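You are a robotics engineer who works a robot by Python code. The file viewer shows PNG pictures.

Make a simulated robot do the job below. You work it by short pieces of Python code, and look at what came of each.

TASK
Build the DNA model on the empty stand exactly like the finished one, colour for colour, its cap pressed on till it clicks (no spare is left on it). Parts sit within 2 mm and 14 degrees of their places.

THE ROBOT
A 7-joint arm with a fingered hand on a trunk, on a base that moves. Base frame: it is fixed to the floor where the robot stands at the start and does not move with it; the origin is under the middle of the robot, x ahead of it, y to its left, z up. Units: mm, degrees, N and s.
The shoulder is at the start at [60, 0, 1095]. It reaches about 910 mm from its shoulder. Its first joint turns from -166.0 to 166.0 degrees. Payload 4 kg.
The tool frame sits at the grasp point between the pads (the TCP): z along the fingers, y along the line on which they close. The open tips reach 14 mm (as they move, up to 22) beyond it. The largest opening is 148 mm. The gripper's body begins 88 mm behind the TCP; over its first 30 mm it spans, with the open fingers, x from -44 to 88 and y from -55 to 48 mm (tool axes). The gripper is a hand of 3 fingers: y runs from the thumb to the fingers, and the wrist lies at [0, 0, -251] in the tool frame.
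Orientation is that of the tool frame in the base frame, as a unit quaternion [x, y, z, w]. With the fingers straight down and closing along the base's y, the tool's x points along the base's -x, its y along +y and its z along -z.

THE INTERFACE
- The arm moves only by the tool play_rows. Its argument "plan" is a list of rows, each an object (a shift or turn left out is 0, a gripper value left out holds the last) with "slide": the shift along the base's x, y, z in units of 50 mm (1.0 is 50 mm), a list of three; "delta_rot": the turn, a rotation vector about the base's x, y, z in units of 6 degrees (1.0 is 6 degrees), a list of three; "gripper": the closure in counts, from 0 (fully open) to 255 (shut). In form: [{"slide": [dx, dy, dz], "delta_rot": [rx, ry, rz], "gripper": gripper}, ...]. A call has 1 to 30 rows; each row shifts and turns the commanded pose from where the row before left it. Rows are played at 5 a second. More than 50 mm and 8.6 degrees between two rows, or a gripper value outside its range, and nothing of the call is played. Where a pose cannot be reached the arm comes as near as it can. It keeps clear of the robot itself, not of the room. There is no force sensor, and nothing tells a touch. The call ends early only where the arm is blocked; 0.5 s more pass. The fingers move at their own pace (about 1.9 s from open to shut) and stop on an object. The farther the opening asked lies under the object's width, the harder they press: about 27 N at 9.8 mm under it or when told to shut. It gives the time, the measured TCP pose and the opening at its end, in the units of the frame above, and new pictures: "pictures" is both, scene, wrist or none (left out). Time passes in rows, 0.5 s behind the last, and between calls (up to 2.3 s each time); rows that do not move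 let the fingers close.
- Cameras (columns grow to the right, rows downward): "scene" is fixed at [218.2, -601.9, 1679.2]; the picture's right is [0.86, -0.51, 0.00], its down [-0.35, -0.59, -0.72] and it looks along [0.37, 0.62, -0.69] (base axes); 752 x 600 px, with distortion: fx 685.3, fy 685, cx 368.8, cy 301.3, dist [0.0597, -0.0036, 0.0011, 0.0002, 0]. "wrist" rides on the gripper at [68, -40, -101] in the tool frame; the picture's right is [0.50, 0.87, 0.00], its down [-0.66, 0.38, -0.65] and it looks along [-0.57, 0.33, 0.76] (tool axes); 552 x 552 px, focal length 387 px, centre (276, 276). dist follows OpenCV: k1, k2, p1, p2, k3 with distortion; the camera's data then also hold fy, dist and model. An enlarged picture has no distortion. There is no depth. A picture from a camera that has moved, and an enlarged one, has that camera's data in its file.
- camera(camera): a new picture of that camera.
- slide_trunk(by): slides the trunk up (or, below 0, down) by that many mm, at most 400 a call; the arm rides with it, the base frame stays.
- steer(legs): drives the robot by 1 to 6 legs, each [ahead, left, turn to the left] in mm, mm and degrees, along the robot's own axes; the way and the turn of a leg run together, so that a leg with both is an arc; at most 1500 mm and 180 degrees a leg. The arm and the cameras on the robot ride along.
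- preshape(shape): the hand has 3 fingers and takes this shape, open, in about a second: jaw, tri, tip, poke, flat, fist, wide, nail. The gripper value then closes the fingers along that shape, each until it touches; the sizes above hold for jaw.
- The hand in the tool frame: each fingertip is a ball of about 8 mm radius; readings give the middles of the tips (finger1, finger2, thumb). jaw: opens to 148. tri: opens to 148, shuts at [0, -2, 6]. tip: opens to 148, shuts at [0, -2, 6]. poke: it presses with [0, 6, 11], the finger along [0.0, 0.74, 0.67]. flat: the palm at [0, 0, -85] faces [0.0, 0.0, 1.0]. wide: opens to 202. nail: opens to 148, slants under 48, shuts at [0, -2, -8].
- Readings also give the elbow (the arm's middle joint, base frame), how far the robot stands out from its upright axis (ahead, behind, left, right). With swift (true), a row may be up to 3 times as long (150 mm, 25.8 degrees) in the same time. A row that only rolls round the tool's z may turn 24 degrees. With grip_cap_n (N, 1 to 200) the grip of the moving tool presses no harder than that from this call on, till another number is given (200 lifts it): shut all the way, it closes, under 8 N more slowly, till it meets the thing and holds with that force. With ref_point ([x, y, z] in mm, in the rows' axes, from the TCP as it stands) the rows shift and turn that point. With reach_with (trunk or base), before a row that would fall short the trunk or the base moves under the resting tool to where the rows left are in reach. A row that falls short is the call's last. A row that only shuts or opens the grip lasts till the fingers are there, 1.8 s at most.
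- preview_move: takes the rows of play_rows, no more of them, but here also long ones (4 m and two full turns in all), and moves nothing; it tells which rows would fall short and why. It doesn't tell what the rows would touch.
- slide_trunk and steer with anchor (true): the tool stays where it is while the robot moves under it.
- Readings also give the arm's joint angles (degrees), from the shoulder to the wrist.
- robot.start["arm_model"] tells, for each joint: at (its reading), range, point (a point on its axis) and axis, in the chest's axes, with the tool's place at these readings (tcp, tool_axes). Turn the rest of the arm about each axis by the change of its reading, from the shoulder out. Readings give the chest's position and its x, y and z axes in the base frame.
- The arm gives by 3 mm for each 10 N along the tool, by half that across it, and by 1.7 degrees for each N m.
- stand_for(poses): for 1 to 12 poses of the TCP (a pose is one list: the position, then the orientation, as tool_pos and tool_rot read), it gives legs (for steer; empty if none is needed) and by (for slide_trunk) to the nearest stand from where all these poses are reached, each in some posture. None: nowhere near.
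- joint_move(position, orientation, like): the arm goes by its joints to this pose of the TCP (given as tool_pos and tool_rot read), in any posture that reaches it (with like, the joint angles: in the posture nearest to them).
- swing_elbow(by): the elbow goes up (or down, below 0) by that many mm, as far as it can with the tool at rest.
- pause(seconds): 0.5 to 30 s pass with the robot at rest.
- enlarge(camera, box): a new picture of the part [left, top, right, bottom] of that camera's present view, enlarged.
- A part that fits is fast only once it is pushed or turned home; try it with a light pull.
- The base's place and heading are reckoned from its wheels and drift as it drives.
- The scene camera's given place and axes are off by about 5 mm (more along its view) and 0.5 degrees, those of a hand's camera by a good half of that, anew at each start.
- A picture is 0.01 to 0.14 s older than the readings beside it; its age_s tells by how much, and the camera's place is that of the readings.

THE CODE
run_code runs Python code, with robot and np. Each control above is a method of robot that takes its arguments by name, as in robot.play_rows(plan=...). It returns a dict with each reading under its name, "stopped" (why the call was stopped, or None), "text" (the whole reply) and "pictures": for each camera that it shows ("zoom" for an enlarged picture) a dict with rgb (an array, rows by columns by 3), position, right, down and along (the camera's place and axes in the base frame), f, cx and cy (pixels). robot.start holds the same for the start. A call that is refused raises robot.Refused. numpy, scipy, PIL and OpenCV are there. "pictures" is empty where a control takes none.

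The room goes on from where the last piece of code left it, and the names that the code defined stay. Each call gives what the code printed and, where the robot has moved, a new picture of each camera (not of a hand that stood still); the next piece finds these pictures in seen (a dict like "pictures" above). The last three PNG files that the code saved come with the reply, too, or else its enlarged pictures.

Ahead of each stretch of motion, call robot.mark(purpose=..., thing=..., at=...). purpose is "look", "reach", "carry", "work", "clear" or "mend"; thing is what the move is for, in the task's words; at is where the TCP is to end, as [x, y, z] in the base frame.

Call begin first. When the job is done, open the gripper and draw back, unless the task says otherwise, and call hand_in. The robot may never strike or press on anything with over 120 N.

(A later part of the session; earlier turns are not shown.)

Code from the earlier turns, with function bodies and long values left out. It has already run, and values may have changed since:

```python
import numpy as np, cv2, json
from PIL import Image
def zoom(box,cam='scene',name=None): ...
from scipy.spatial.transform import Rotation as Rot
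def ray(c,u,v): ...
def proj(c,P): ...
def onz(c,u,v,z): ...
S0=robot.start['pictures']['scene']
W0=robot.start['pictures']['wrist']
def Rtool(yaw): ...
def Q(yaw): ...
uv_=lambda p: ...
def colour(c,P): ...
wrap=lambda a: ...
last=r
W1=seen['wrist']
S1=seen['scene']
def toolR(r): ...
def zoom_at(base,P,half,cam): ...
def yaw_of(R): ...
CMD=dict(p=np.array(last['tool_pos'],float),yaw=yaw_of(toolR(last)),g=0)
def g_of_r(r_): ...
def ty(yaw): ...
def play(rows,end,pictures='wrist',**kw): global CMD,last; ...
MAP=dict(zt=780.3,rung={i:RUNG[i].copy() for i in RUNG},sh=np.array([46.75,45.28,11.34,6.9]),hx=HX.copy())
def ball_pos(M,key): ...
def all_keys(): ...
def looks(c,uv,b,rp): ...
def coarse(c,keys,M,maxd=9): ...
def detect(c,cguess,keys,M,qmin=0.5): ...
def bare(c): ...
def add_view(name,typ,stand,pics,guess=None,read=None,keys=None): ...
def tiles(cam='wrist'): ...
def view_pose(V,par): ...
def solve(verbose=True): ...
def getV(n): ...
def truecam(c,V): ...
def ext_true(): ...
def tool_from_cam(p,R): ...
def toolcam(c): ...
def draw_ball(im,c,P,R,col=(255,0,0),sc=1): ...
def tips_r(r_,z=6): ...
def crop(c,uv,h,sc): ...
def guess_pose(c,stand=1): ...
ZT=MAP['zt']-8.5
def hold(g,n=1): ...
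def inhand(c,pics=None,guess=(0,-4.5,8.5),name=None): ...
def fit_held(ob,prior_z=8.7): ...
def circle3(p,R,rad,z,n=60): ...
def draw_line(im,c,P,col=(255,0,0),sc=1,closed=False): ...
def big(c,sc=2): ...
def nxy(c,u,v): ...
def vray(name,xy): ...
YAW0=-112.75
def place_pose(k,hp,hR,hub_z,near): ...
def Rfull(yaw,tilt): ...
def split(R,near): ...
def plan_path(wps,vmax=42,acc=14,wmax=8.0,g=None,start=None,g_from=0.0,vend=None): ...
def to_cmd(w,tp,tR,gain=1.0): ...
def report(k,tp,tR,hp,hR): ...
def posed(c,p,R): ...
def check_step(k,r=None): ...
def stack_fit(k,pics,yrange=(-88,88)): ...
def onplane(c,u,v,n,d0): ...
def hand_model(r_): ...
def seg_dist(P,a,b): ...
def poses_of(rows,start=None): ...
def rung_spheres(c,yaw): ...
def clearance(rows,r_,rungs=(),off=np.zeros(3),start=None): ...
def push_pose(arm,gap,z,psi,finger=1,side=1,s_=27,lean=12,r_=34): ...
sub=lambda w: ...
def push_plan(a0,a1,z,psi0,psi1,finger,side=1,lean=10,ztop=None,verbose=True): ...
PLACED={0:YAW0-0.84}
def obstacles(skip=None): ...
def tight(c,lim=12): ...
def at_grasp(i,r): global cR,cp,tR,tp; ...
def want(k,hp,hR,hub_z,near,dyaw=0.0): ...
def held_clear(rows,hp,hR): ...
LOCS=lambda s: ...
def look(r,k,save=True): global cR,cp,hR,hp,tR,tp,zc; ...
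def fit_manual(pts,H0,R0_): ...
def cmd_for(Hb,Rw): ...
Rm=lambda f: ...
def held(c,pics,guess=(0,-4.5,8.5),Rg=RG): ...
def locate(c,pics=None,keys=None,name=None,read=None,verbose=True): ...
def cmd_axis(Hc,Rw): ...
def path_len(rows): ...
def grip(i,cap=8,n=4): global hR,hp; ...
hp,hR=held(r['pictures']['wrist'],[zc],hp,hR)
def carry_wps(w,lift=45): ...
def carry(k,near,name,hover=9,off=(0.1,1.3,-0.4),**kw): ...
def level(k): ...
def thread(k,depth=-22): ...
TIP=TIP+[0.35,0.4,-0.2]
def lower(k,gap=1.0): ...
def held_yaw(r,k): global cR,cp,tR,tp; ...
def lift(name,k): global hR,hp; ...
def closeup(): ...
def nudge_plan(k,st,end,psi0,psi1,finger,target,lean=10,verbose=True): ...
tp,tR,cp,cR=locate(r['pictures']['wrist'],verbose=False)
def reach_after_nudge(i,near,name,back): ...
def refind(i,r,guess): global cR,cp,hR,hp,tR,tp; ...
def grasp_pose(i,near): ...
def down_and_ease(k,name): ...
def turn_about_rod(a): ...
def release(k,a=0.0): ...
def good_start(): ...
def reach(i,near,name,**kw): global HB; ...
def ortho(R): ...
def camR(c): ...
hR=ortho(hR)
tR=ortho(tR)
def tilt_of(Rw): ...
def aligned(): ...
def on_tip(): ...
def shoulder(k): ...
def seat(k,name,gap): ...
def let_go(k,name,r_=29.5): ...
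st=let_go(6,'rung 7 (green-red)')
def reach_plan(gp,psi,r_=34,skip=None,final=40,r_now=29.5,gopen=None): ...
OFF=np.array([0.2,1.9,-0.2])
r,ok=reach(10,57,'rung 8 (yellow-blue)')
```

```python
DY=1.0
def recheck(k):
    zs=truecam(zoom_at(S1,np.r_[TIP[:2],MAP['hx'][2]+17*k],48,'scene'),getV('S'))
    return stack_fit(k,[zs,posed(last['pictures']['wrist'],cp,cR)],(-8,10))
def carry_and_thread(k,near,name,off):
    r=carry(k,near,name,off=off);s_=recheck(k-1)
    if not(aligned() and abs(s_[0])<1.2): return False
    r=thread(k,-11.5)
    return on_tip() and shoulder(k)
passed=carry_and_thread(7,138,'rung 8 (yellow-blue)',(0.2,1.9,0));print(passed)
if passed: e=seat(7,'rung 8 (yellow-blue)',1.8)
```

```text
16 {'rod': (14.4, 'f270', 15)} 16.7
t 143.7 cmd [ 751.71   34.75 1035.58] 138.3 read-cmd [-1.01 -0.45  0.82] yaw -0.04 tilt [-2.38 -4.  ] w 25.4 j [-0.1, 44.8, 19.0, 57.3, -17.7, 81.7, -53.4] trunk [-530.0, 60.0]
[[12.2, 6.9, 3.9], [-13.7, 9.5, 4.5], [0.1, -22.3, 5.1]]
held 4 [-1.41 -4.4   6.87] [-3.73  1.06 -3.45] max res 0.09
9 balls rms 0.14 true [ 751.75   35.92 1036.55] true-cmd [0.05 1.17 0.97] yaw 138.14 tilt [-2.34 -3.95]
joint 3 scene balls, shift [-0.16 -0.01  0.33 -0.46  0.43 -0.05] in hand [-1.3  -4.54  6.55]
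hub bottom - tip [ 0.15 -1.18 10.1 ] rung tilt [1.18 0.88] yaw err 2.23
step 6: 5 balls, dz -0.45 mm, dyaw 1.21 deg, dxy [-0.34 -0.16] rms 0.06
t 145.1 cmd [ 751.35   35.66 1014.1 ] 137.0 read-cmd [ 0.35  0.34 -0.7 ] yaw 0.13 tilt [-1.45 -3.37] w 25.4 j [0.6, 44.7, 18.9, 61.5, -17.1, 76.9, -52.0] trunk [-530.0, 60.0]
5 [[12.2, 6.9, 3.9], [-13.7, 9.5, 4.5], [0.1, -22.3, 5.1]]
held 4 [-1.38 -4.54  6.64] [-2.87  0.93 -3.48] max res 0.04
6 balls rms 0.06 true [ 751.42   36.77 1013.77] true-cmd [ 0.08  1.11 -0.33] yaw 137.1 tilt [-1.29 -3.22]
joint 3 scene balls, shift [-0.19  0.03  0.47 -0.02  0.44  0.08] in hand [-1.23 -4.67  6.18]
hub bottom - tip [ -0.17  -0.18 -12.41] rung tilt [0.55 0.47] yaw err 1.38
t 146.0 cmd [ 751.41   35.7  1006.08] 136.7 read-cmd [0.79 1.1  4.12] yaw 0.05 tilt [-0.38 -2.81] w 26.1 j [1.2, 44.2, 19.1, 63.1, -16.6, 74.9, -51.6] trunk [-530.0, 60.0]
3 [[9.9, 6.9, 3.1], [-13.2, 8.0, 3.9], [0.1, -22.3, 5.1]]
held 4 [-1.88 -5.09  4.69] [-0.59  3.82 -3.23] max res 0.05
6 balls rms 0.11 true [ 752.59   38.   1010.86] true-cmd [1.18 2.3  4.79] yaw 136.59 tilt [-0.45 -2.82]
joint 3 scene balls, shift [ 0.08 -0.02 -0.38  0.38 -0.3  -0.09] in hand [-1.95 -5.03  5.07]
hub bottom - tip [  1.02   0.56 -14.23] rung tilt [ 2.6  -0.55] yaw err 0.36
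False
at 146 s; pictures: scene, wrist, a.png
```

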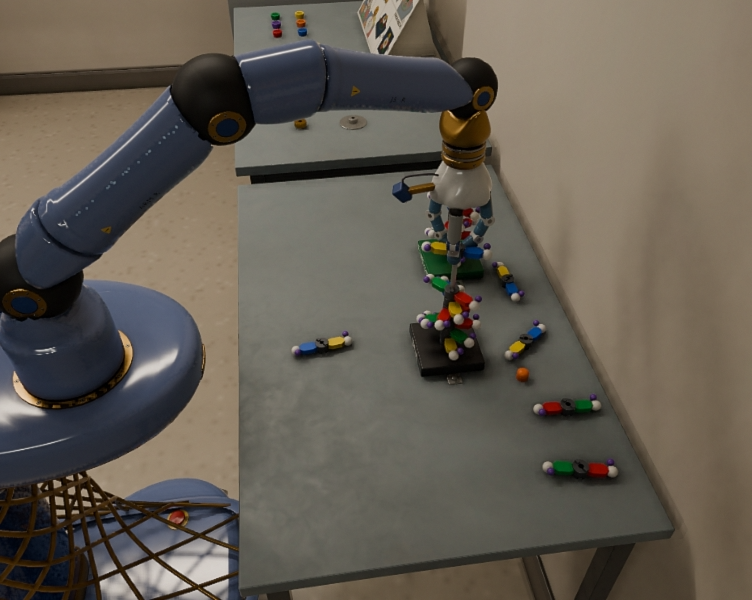

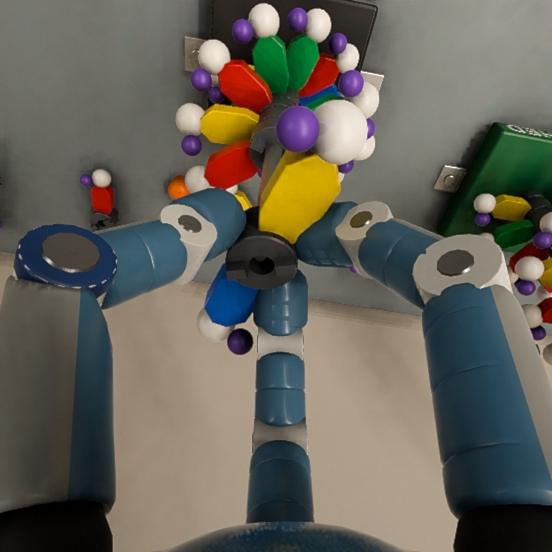

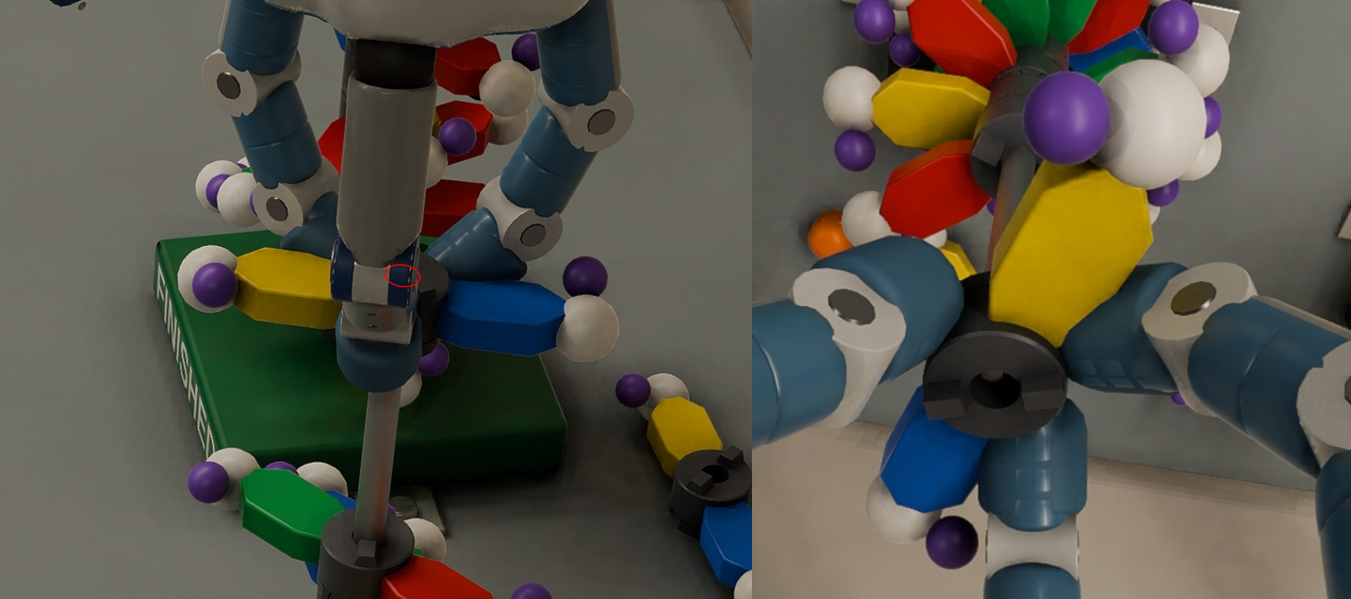

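```python
robot.mark(purpose='mend',thing='rung 8 (yellow-blue): centre it over the shoulder',at=[float(v) for v in CMD['p']+[0,0,5]])
rows,end=plan_path([(CMD['p']+[-0.45,0.1,5.0],CMD['yaw'],CMD['tilt']+[0,-0.8])],vmax=3,acc=3,vend=3);r=play(rows,end);print(r['fingertips']);look(r,7);closeup()
```

```text
t 146.9 cmd [ 750.96   35.8  1011.08] 136.7 read-cmd [-0.06  0.1   0.22] yaw 0.05 tilt [ 0.18 -2.66] w 25.2 j [1.7, 43.3, 19.3, 64.5, -16.3, 73.7, -51.7] trunk [-530.0, 60.0]
[[10.5, 7.2, 4.3], [-13.2, 8.0, 3.9], [-0.1, -21.9, 5.8]]
held 4 [-2.05 -5.18  6.45] [-2.31  2.2  -3.02] max res 0.02
7 balls rms 0.15 true [ 751.18   37.34 1011.27] true-cmd [0.22 1.54 0.19] yaw 136.59 tilt [ 0.25 -2.66]
joint 3 scene balls, shift [-0.16  0.03  0.23  0.02  0.24 -0.01] in hand [-1.92 -5.27  6.22]
hub bottom - tip [ -0.13  -0.29 -15.02] rung tilt [ 0.09 -0.55] yaw err 0.33
at 147 s; pictures: scene, wrist, a.png, b.png
```

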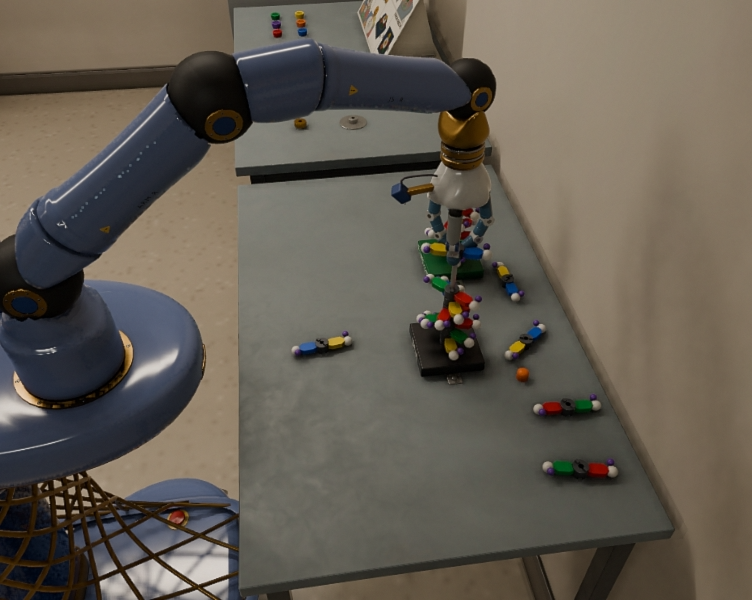

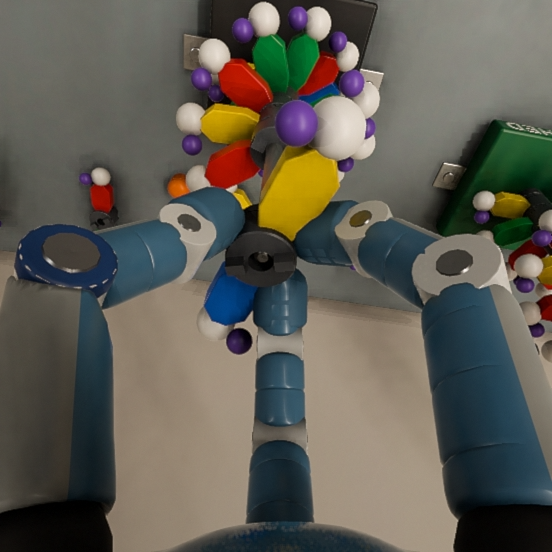

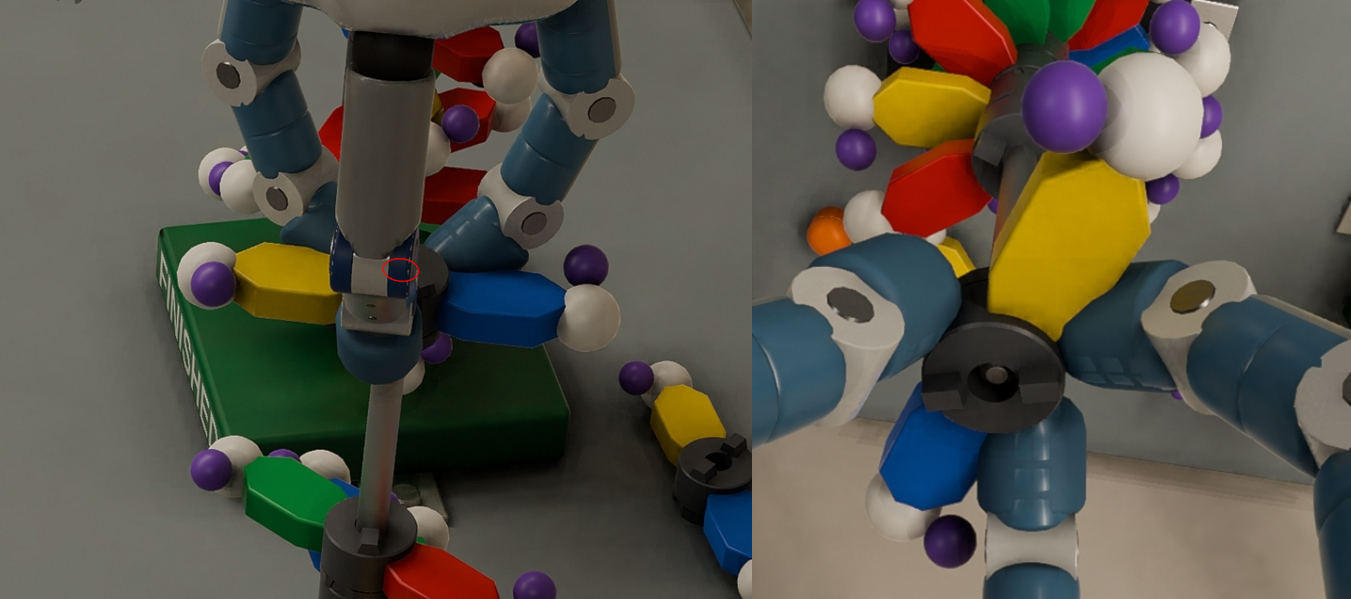

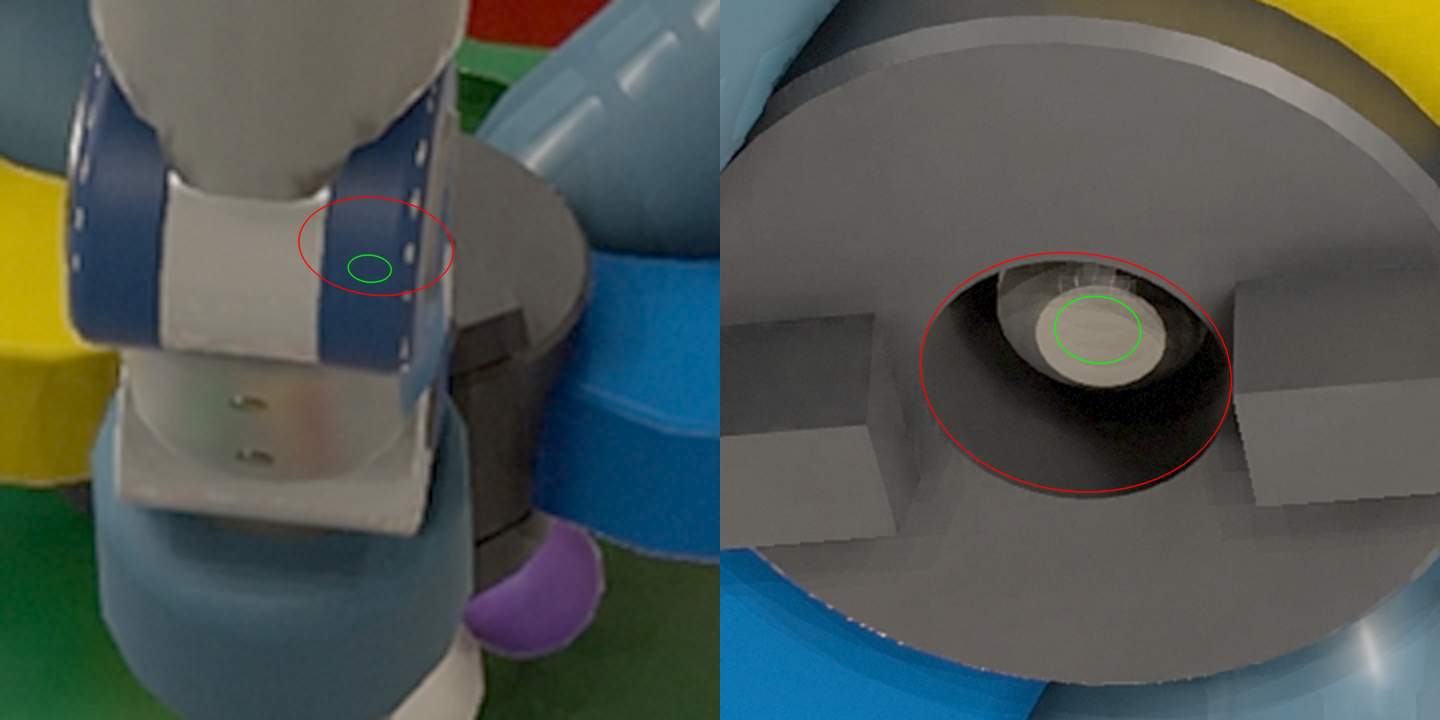

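```python
rows,end=plan_path([(CMD['p']+[0,0.1,-5.5],CMD['yaw'],CMD['tilt'])],vmax=2,acc=1.2,vend=2);r=play(rows,end);look(r,7)
Rw=tR@hR;b=tp+tR@hp-8.5*Rw[:,2]-TIP
if b[2]<-18.5: e=seat(7,'rung 8 (yellow-blue)',1.8)
```

```text
t 148.0 cmd [ 750.96   35.9  1005.58] 136.7 read-cmd [-0.36 -0.1   1.12] yaw 0.04 tilt [ 0.07 -2.62] w 25.1 j [1.7, 43.6, 19.2, 65.0, -16.4, 73.1, -51.6] trunk [-530.0, 60.0]
held 4 [-1.56 -5.28  5.43] [ 0.04  2.36 -3.07] max res 0.09
7 balls rms 0.12 true [ 751.64   37.72 1006.26] true-cmd [0.68 1.82 0.69] yaw 136.57 tilt [ 0.2  -2.68]
joint 3 scene balls, shift [ 0.54 -0.03 -0.93  0.66 -0.94 -0.04] in hand [-1.94 -4.9   6.37]
hub bottom - tip [  0.51   0.18 -20.18] rung tilt [0.64 0.48] yaw err 0.28
7 {'rod': (1.5, 'f270', 0), 'k6': (3.1, 'f270', 0)} {'k6': (0.1, 'f30', 0)}
t 149.7 cmd [750.26  35.65 945.32] 137.4 read-cmd [-0.46  1.45 -0.02] yaw -0.31 tilt [ 0.67 -2.36] w 25.4 j [2.0, 46.4, 18.4, 71.1, -17.3, 63.9, -50.8] trunk [-530.0, 60.0]
[[10.5, 7.2, 4.3], [-13.2, 9.8, 4.1], [0.5, -22.3, 4.8]]
6 balls rms 0.16 true [750.83  37.43 945.1 ] true-cmd [ 0.57  1.77 -0.22] yaw 137.05 tilt [ 0.7  -2.48]
5 balls; over seat 0.7 xy [0.16 0.01] tilt [-0.43 -0.62] yaw err 1.2
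at 150 s; pictures: scene, wrist, a.png
```

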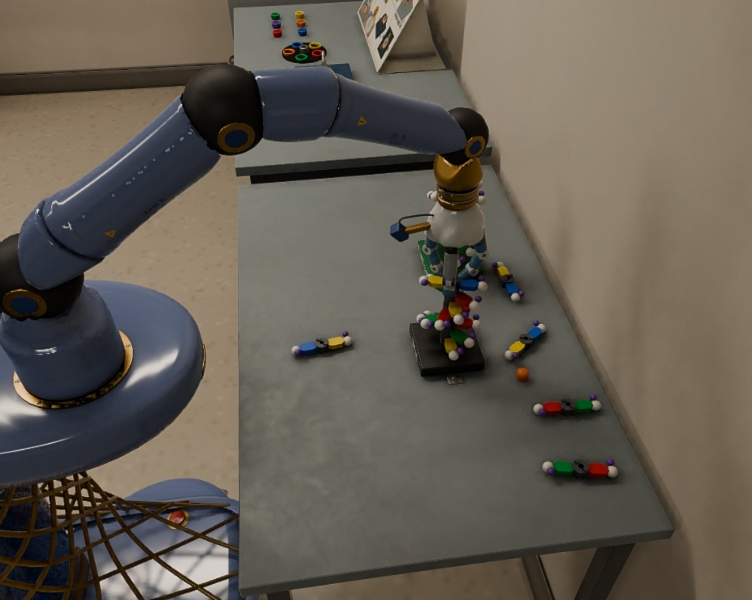

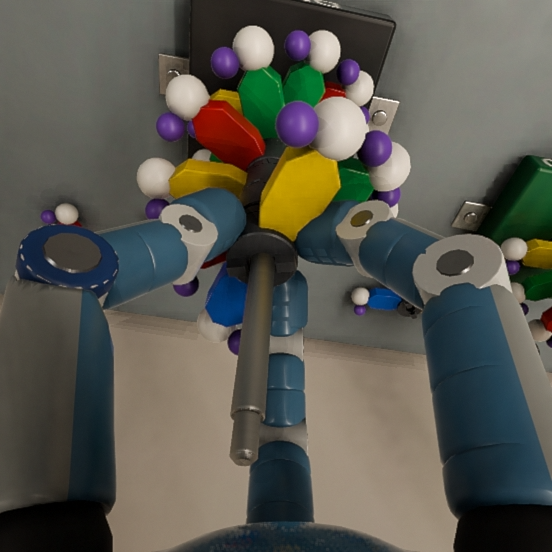

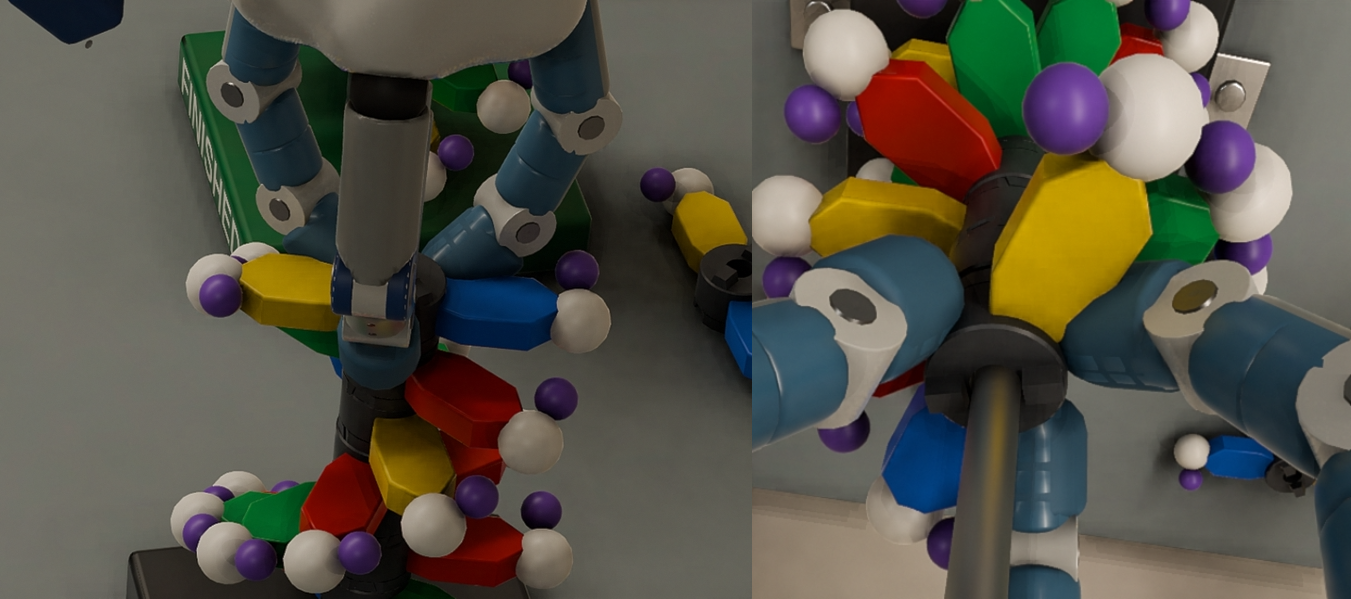

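```python
st=let_go(7,'rung 8 (yellow-blue)')
if abs(st[0])<1:
    PLACED[7]=YAW0+252+st[1];OFF=np.array([0.3,2.2,0.0])
    r,ok=reach(4,163,'rung 9 (blue-yellow)');print(ok)
    if ok:
        r=grip(4,10,3);print(lift('rung 9 (blue-yellow)',8))
```

```text
t 151.3 cmd [750.26  35.65 945.32] 137.4 read-cmd [-0.16  1.55  0.18] yaw -0.31 tilt [ 0.67 -2.36] w 46.8 j [2.0, 46.4, 18.4, 71.0, -17.3, 63.9, -50.8] trunk [-530.0, 60.0]
[[27.0, 16.4, 5.5], [-27.2, 16.2, 6.1], [0.7, -29.2, 6.3]]
4 balls rms 0.05 true [750.68  37.51 945.31] true-cmd [ 0.42  1.85 -0.01] yaw 137.08 tilt [ 0.83 -2.46]
step 7: 5 balls, dz -0.81 mm, dyaw 0.60 deg, dxy [-0.2   0.08] rms 0.18
13 rows 361 mm {'rod': (9.8, 'f270', 2), 'k6': (3.5, 'f30', 0), 'k7': (2.0, 'f150', 0)} {'table': (0.2, 'f30', 8)}
t 154.3 cmd [566.69 149.26 796.55] 163.5 read-cmd [0.51 0.14 0.55] yaw -0.07 tilt [-0.03 -0.23] w 52.4 j [-2.1, 38.7, 17.6, 123.3, -30.4, 22.1, -51.1] trunk [-530.0, 60.0]
3 balls rms 0.03 true [567.33 150.89 797.08] true-cmd [0.64 1.62 0.53] yaw 163.53 tilt [ 0.07 -0.01]
hub in tool [ 0.65 -4.05  8.23] yaw 0.01
True
t 156.2 cmd [566.69 149.26 796.55] 163.5 read-cmd [0.51 0.04 0.65] yaw -0.07 tilt [ 0.1  -0.13] w 26.6 j [-2.1, 38.7, 17.6, 123.3, -30.4, 22.1, -51.1] trunk [-530.0, 60.0]
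[[13.8, 10.0, 3.6], [-11.0, 6.6, 3.8], [-0.1, -23.1, 6.3]]
held 4 [ 4.23 -5.77  7.52] [-3.64 -1.25  6.93] max res 0.06
[[11.3, -14.7, 3.2], [-13.7, -14.3, 2.6], [-6.4, 16.6, 2.2]]
t 157.4 cmd [568.37 148.18 820.55] 163.5 read-cmd [0.63 0.02 0.15] yaw -0.07 tilt [ 0.1  -0.13] w 25.3 j [0.5, 35.5, 20.5, 123.3, -28.3, 25.6, -53.2] trunk [-530.0, 60.0]
[[12.2, 8.6, 3.8], [-8.9, 7.3, 3.3], [-1.1, -22.4, 5.8]]
held 4 [ 4.39 -6.08  6.49] [-2.03 -1.51  7.18] max res 0.09
[[9.5, -13.7, 2.4], [-11.6, -15.0, 2.4], [-7.5, 15.5, 1.1]]
True
at 157 s; pictures: scene, wrist, a.png
```

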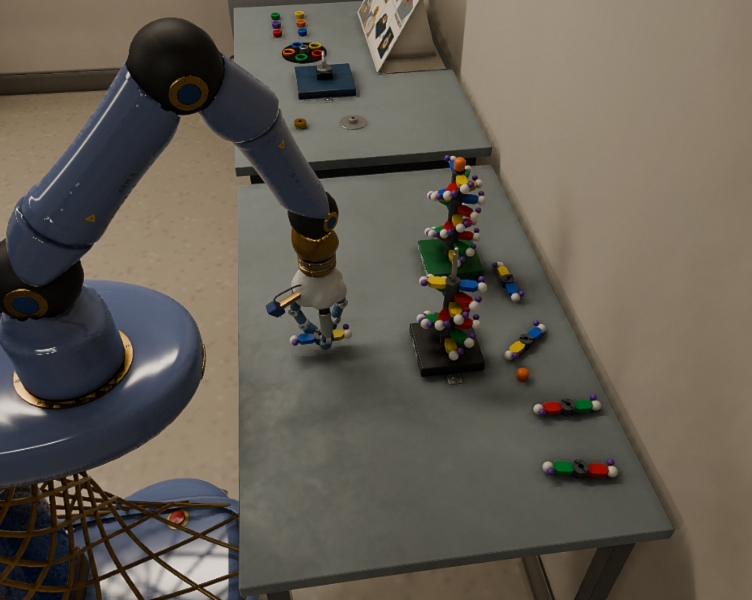

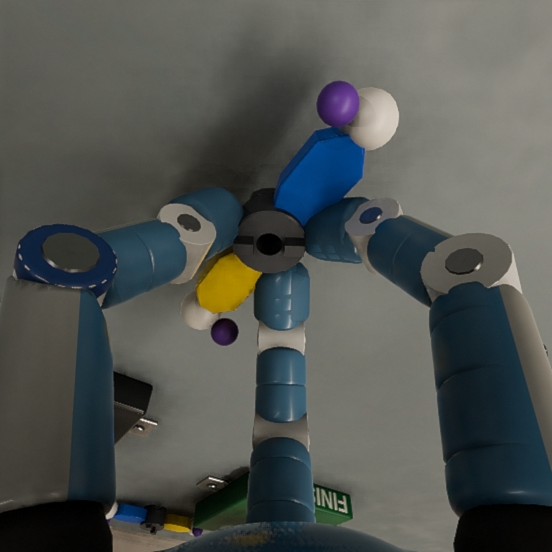

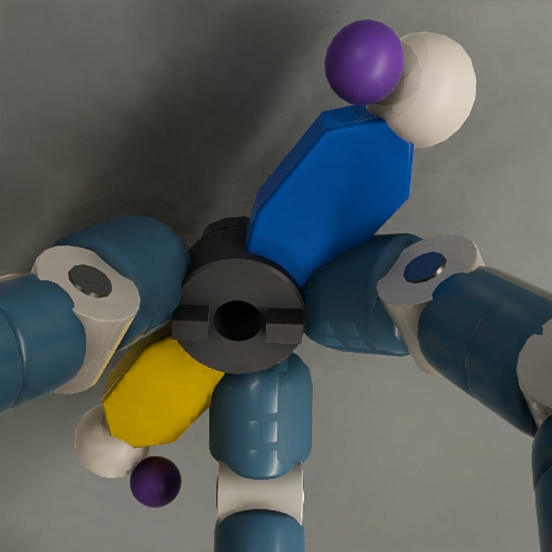

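```python
def shoulder(k):
    Rl=level(k);b=(tp+tR@hp-8.5*(tR@hR)[:,2]-TIP)[2]
    rows,end=plan_path([cmd_for(TIP+[0,0,b-0.8],Rl),cmd_for(TIP+[0,0,-19],Rl)],vmax=2.2,wmax=2,acc=1.2,vend=2.2)
    r=play(rows,end);print(len(rows),r['fingertips']);look(r,k)
    Rw=tR@hR;b=tp+tR@hp-8.5*Rw[:,2]-TIP
    return b[2]<-17.3 and tilt_of(Rw)<4
DY=0.4
passed=carry_and_thread(8,182,'rung 9 (blue-yellow)',(0.2,1.7,0));print(passed)
if passed: e=seat(8,'rung 9 (blue-yellow)',1.5)
```

```text
14 {'rod': (12.9, 'f270', 13)} 16.8
t 160.7 cmd [ 753.15   37.09 1035.46] 182.8 read-cmd [1.45 0.21 1.34] yaw -0.22 tilt [-1.44 -2.33] w 24.5 j [5.8, 46.7, 31.0, 57.2, -24.6, 82.7, -94.3] trunk [-530.0, 60.0]
[[12.5, 8.0, 4.3], [-10.0, 5.9, 3.7], [0.3, -21.9, 6.3]]
held 4 [ 4.4  -6.38  6.72] [-3.98  0.99  6.87] max res 0.07
28 balls rms 0.18 true [ 754.42   38.56 1035.83] true-cmd [1.27 1.47 0.37] yaw -177.4 tilt [-1.5  -2.15]
joint 2 scene balls, shift [ 0.24  0.18 -0.55 -0.17 -0.59 -0.15] in hand [ 4.14 -6.2   7.25]
hub bottom - tip [ 1.02 -0.12  8.63] rung tilt [ 1.84 -1.67] yaw err 0.31
step 7: 5 balls, dz 0.00 mm, dyaw 0.43 deg, dxy [-0.64 -0.6 ] rms 0.08
t 161.8 cmd [ 751.63   37.67 1015.27] 182.9 read-cmd [ 1.57  0.43 -0.47] yaw -0.01 tilt [ 0.43 -3.54] w 24.2 j [6.8, 45.0, 30.6, 64.2, -25.4, 75.7, -92.8] trunk [-530.0, 60.0]
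4 [[13.5, 8.8, 3.8], [-10.0, 5.9, 3.7], [0.3, -21.9, 6.3]]
held 4 [ 4.06 -5.89  7.32] [-3.68  0.63  7.34] max res 0.08
23 balls rms 0.18 true [ 753.19   39.01 1015.15] true-cmd [ 1.56  1.34 -0.12] yaw -177.14 tilt [ 0.43 -3.44]
joint 2 scene balls, shift [ 0.06 -0.07 -0.09 -0.35 -0.01  0.01] in hand [ 4.   -5.95  7.41]
hub bottom - tip [  0.43   0.13 -12.21] rung tilt [0.14 0.11] yaw err 0.26
t 163.0 cmd [ 751.14   37.52 1008.5 ] 183.0 read-cmd [0.86 0.18 0.6 ] yaw -0.15 tilt [ 0.43 -3.54] w 24.2 j [7.0, 45.0, 30.5, 65.4, -25.5, 74.5, -92.5] trunk [-530.0, 60.0]
4 [[13.5, 8.8, 3.8], [-10.0, 5.9, 3.7], [0.3, -21.9, 6.3]]
held 4 [ 4.02 -6.28  6.72] [-2.11  0.45  7.46] max res 0.13
25 balls rms 0.16 true [ 752.14   38.96 1008.83] true-cmd [0.99 1.44 0.33] yaw -177.15 tilt [ 0.47 -3.48]
joint 2 scene balls, shift [ 0.18  0.33 -0.7   1.34 -0.26 -0.02] in hand [ 3.82 -5.92  7.4 ]
hub bottom - tip [ -0.38   0.13 -18.52] rung tilt [-0.3   0.03] yaw err 0.11
True
6 {'rod': (0.8, 'f270', 0), 'k7': (3.7, 'f270', 0)} {'k7': (1.5, 'f30', 0)}
t 164.7 cmd [751.55  37.4  963.24] 183.3 read-cmd [ 0.45  0.9  -0.04] yaw 0.02 tilt [ 0.56 -3.54] w 24.2 j [7.1, 47.2, 29.5, 69.8, -26.7, 68.2, -91.5] trunk [-530.0, 60.0]
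[[13.2, 8.5, 4.1], [-10.0, 5.9, 3.7], [0.3, -21.9, 6.3]]
23 balls rms 0.15 true [752.02  39.02 963.18] true-cmd [ 0.46  1.62 -0.06] yaw -176.63 tilt [ 0.51 -3.5 ]
5 balls; over seat 1.2 xy [-0.4   0.03] tilt [ 0.01 -0.48] yaw err 0.47
at 165 s; pictures: scene, wrist, a.png
```

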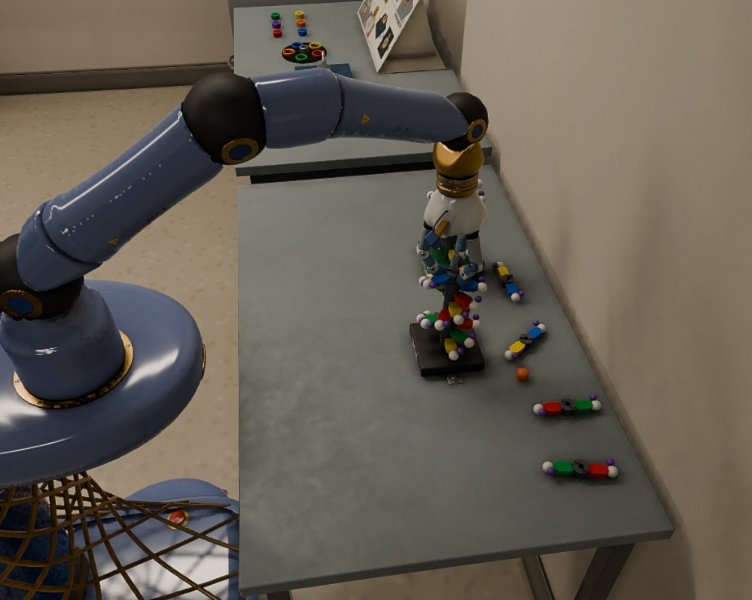

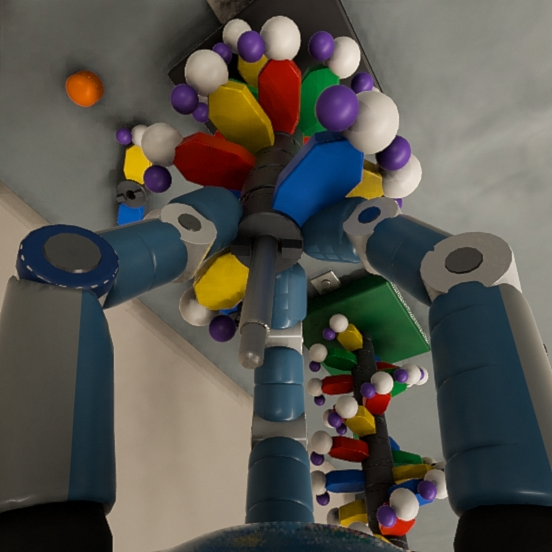

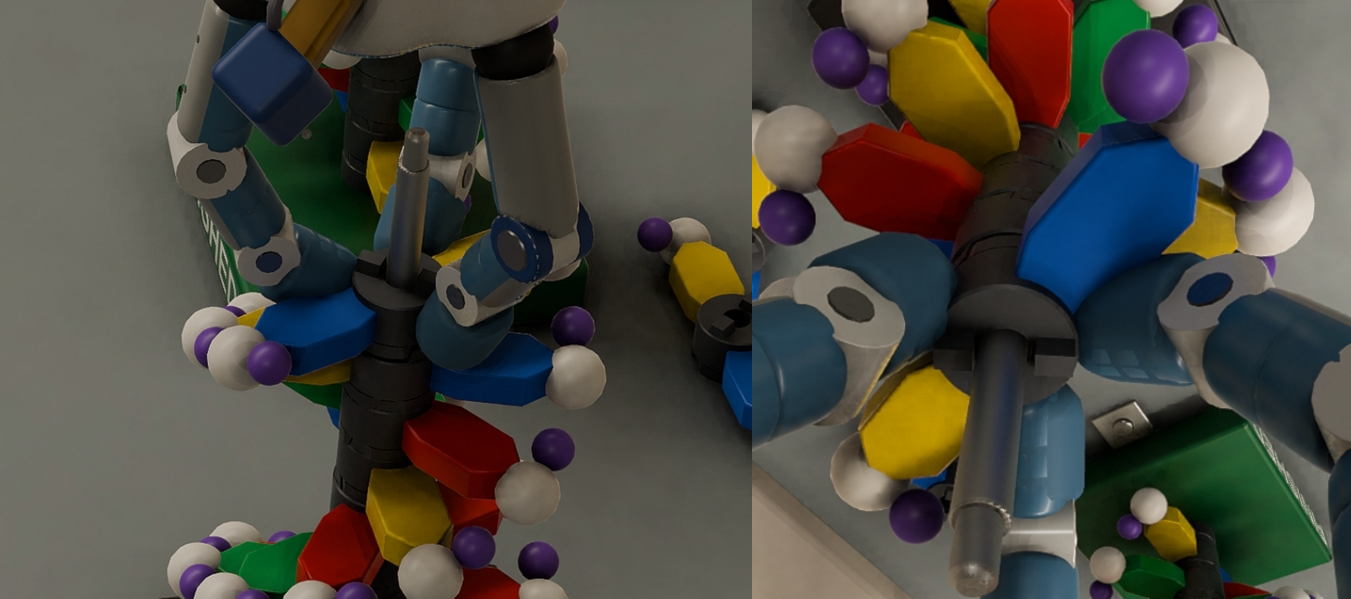

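```python
st=let_go(8,'rung 9 (blue-yellow)');PLACED[8]=YAW0+288+st[1]
ch=np.array(last['chest position']);CA=ortho(np.array(last['chest axes']));print(ch,CA,last['stands out'],last['robot x, y, heading'])
zb=truecam(zoom([0,270,260,520]),getV('S'))
Image.fromarray(big(zb)).save('b.png')
for ps_ in ([[839,-173,797]+Q(154),[877,-28,797]+Q(193),[823,-85,800]+Q(180),[749,32,1040]+Q(211)],[[1250,-100,1100]+Q(180)],[[960,113,797]+Q(180)]):
    print(robot.stand_for(poses=ps_)['text'].replace('\n',' '))
```

```text
t 166.4 cmd [751.55  37.4  963.24] 183.3 read-cmd [-0.95  2.9  -1.14] yaw 0.13 tilt [ 0.45 -3.54] w 44.4 j [7.1, 47.2, 29.5, 69.8, -26.6, 68.2, -91.4] trunk [-530.0, 60.0]
[[25.0, 14.4, 5.9], [-25.3, 15.3, 6.3], [-0.4, -30.6, 5.3]]
21 balls rms 0.17 true [751.29  39.57 963.19] true-cmd [-0.26  2.17 -0.05] yaw -176.64 tilt [ 0.49 -3.49]
step 8: 6 balls, dz -0.37 mm, dyaw 2.28 deg, dxy [-0.46 -0.46] rms 0.11
[ 136.7  203.3 1094. ] [[ 0.93 -0.38 -0.  ]
 [ 0.38  0.93 -0.  ]
 [ 0.    0.    1.  ]] [678.0, 341.0, 329.0, 298.0] [136.8, 199.9, -22.2]
legs: [[225.0, 75.0, 0.0]] by: 0.0
legs: None by: None
legs: [[225.0, 150.0, 0.0]] by: 0.0
at 166 s; pictures: scene, wrist, a.png, b.png
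```

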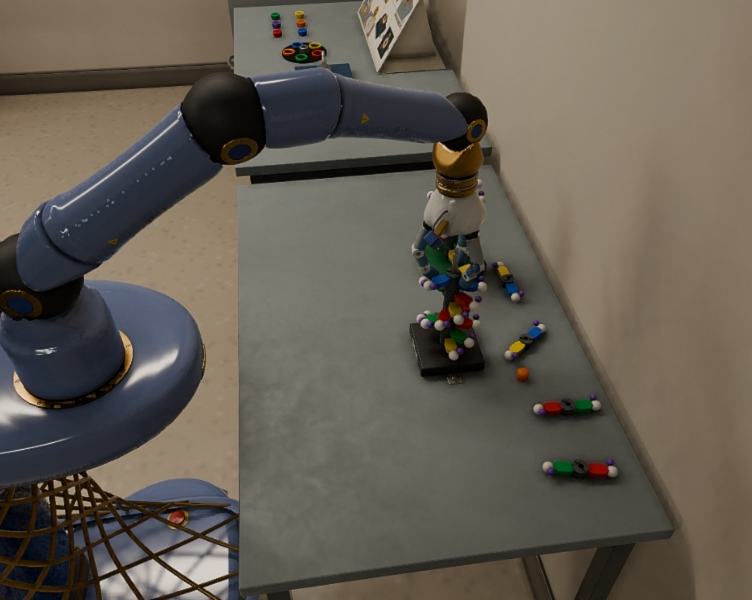

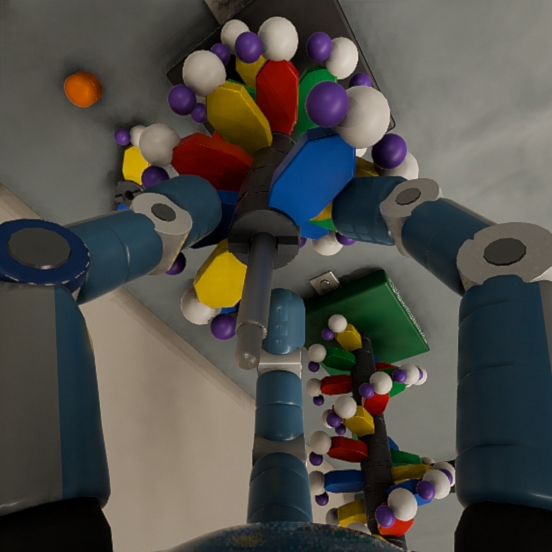

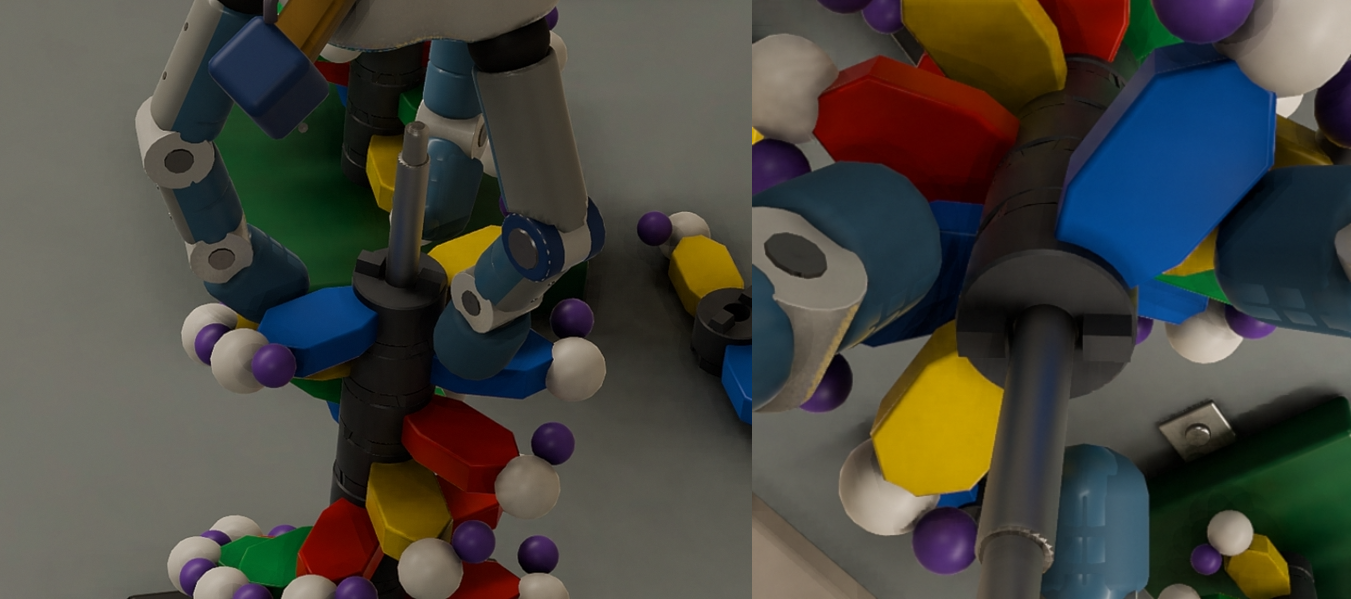

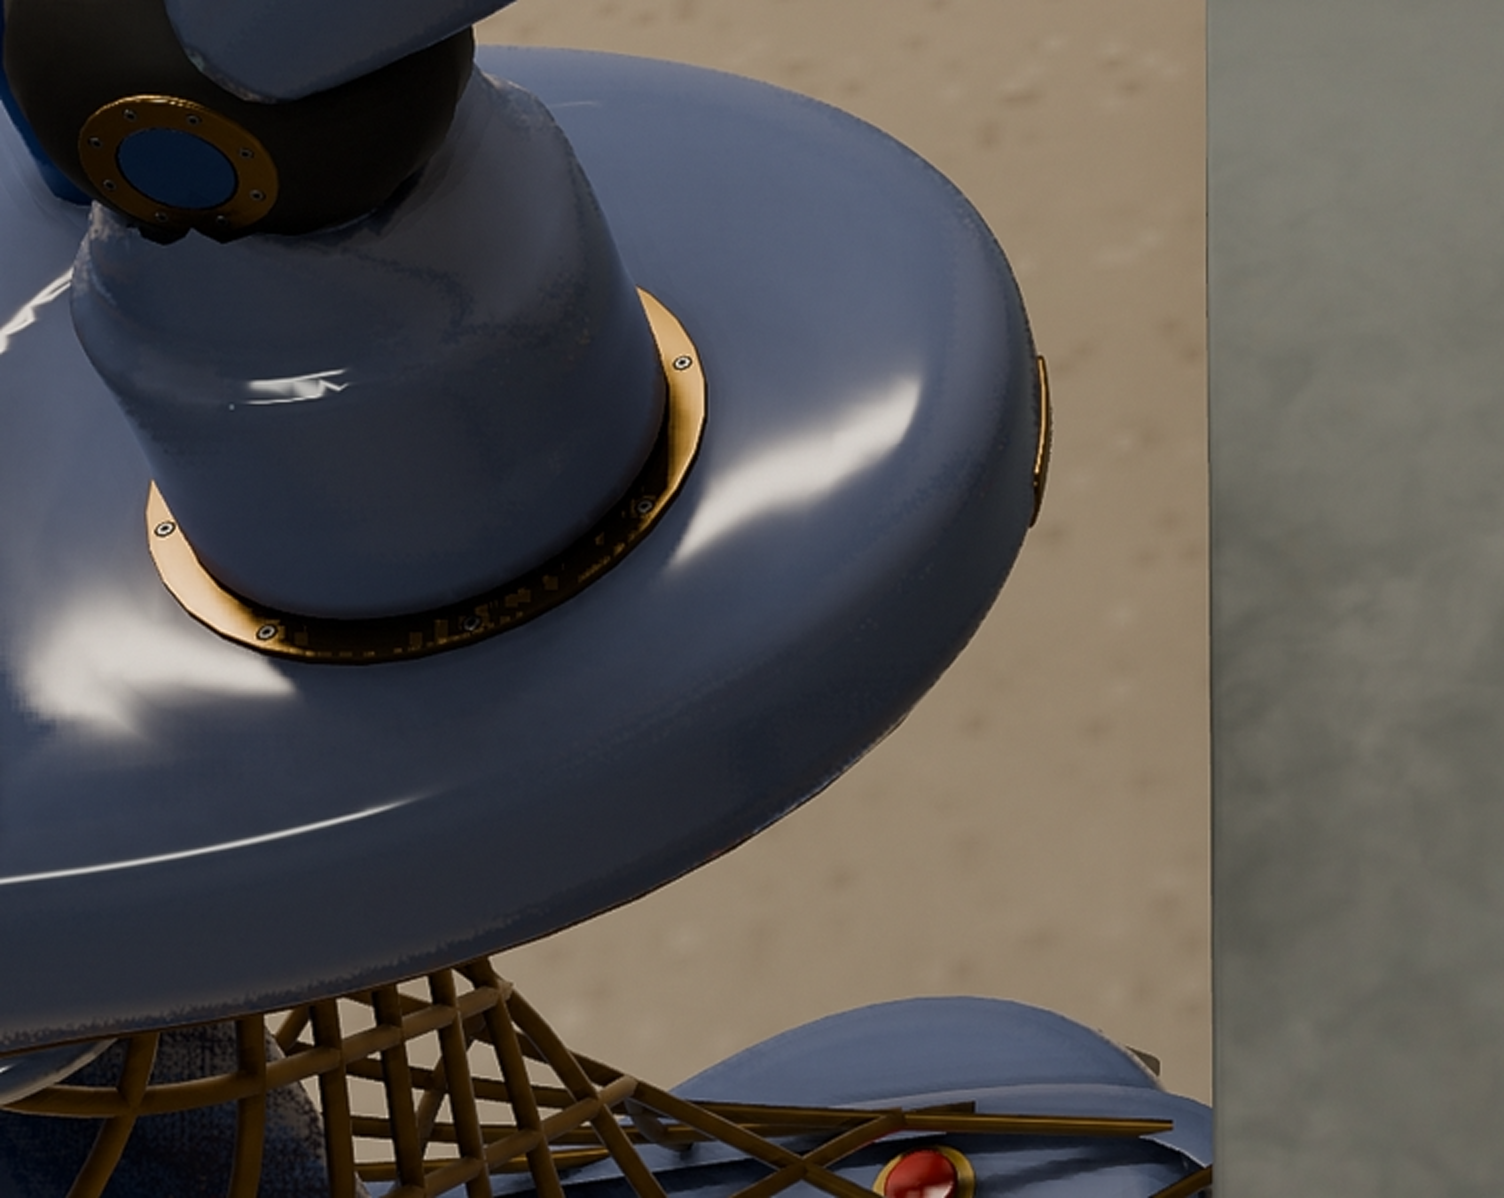

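```python
def to_robot(P): return CA@(P-np.r_[ch[:2],0])
def on_y(c,u,v,y=0):
    o,d=ray(c,u,v);o=to_robot(o);d=CA@d;return o+d*(y-o[1])/d[1]
print('badge mid',on_y(zb,1042/2,440/2),'ends',on_y(zb,1040/2,357/2),on_y(zb,1032/2,527/2))
print('lattice front',on_y(zb,490/2,965/2),on_y(zb,600/2,1060/2),on_y(zb,660/2,1100/2))
for z in (820,840,860,880,900,920):
    print(z,'near',[np.round(to_robot(onz(zb,u/2,v/2,z))[:2]).tolist() for u,v in ((1030,530),(905,718),(750,840),(500,953),(250,1018),(10,1053))],'far',[np.round(to_robot(onz(zb,u/2,v/2,z))[:2]).tolist() for u,v in ((1000,260),(900,150),(720,72),(500,45))])
print([np.round(to_robot(onz(zb,u/2,v/2,930))[:2]).tolist() for u,v in ((683,362),(645,507),(473,622),(265,632),(165,528))])
TC=[onz(truecam(S0,getV('S')),*uv,ZT) for uv in [(239,188),(240,588),(673,531),(497,165)]];print('table corners in robot frame',[np.round(to_robot(p)).tolist() for p in TC])
for i in (7,11,3): print(i,to_robot(np.r_[MAP['rung'][i][:2],0]))
print('rod',to_robot(TIP))
```

```text
badge mid [235.95   0.   903.  ] ends [241.51   0.   939.89] [226.14   0.   863.  ]
lattice front [  4.6    0.   665.03] [ 24.99   0.   597.06] [ 38.77   0.   565.46]
820 near [[217.0, 36.0], [180.0, -36.0], [135.0, -76.0], [64.0, -105.0], [-6.0, -116.0], [-73.0, -118.0]] far [[204.0, 166.0], [165.0, 231.0], [95.0, 286.0], [9.0, 316.0]]
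840 near [[221.0, 19.0], [184.0, -52.0], [141.0, -90.0], [72.0, -119.0], [3.0, -130.0], [-62.0, -132.0]] far [[208.0, 146.0], [170.0, 209.0], [101.0, 263.0], [17.0, 292.0]]
860 near [[225.0, 1.0], [189.0, -67.0], [146.0, -105.0], [79.0, -133.0], [12.0, -144.0], [-52.0, -145.0]] far [[212.0, 125.0], [175.0, 187.0], [108.0, 240.0], [26.0, 268.0]]
880 near [[229.0, -16.0], [194.0, -83.0], [152.0, -120.0], [86.0, -147.0], [21.0, -158.0], [-41.0, -159.0]] far [[216.0, 105.0], [180.0, 165.0], [115.0, 216.0], [35.0, 244.0]]
900 near [[232.0, -33.0], [198.0, -99.0], [158.0, -135.0], [94.0, -162.0], [30.0, -172.0], [-30.0, -173.0]] far [[220.0, 84.0], [185.0, 143.0], [121.0, 193.0], [43.0, 220.0]]
920 near [[236.0, -51.0], [203.0, -115.0], [163.0, -150.0], [101.0, -176.0], [39.0, -186.0], [-20.0, -187.0]] far [[224.0, 64.0], [190.0, 121.0], [128.0, 170.0], [52.0, 196.0]]
[[132.0, 24.0], [126.0, -33.0], [82.0, -69.0], [24.0, -64.0], [-12.0, -20.0]]
table corners in robot frame [[283.0, 633.0, 780.0], [269.0, -292.0, 780.0], [862.0, -301.0, 780.0], [890.0, 633.0, 780.0]]
7 [792.43 -83.81   0.07]
11 [ 769.56 -195.29    0.06]
3 [772.59  64.36   0.08]
rod [ 631.57   72.55 1011.87]
at 166 s; pictures: none, as the robot has not moved
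```

```python
w1=truecam(W1,getV('W1'));w0=truecam(W0,getV('W0'))
Image.fromarray(np.hstack([cv2.resize(W0['rgb'][0:276,0:276],(750,750),interpolation=cv2.INTER_CUBIC),cv2.resize(W1['rgb'][0:276,0:276],(750,750),interpolation=cv2.INTER_CUBIC)])).save('b.png')
zcap=truecam(zoom_at(S1,(823,-85,790),44,'scene'),getV('S'));zcf=truecam(zoom_at(S1,np.r_[MAP['hx'][:2],1005],44,'scene'),getV('S'))
a_=crop(zcap,proj(zcap,(823,-85,790))[0],90,4);b_=crop(zcf,proj(zcf,np.r_[MAP['hx'][:2],1008])[0],90,4)
Image.fromarray(np.hstack([a_['rgb'],b_['rgb']])).save('a.png')
```

```text
at 166 s; pictures: b.png, a.png
```

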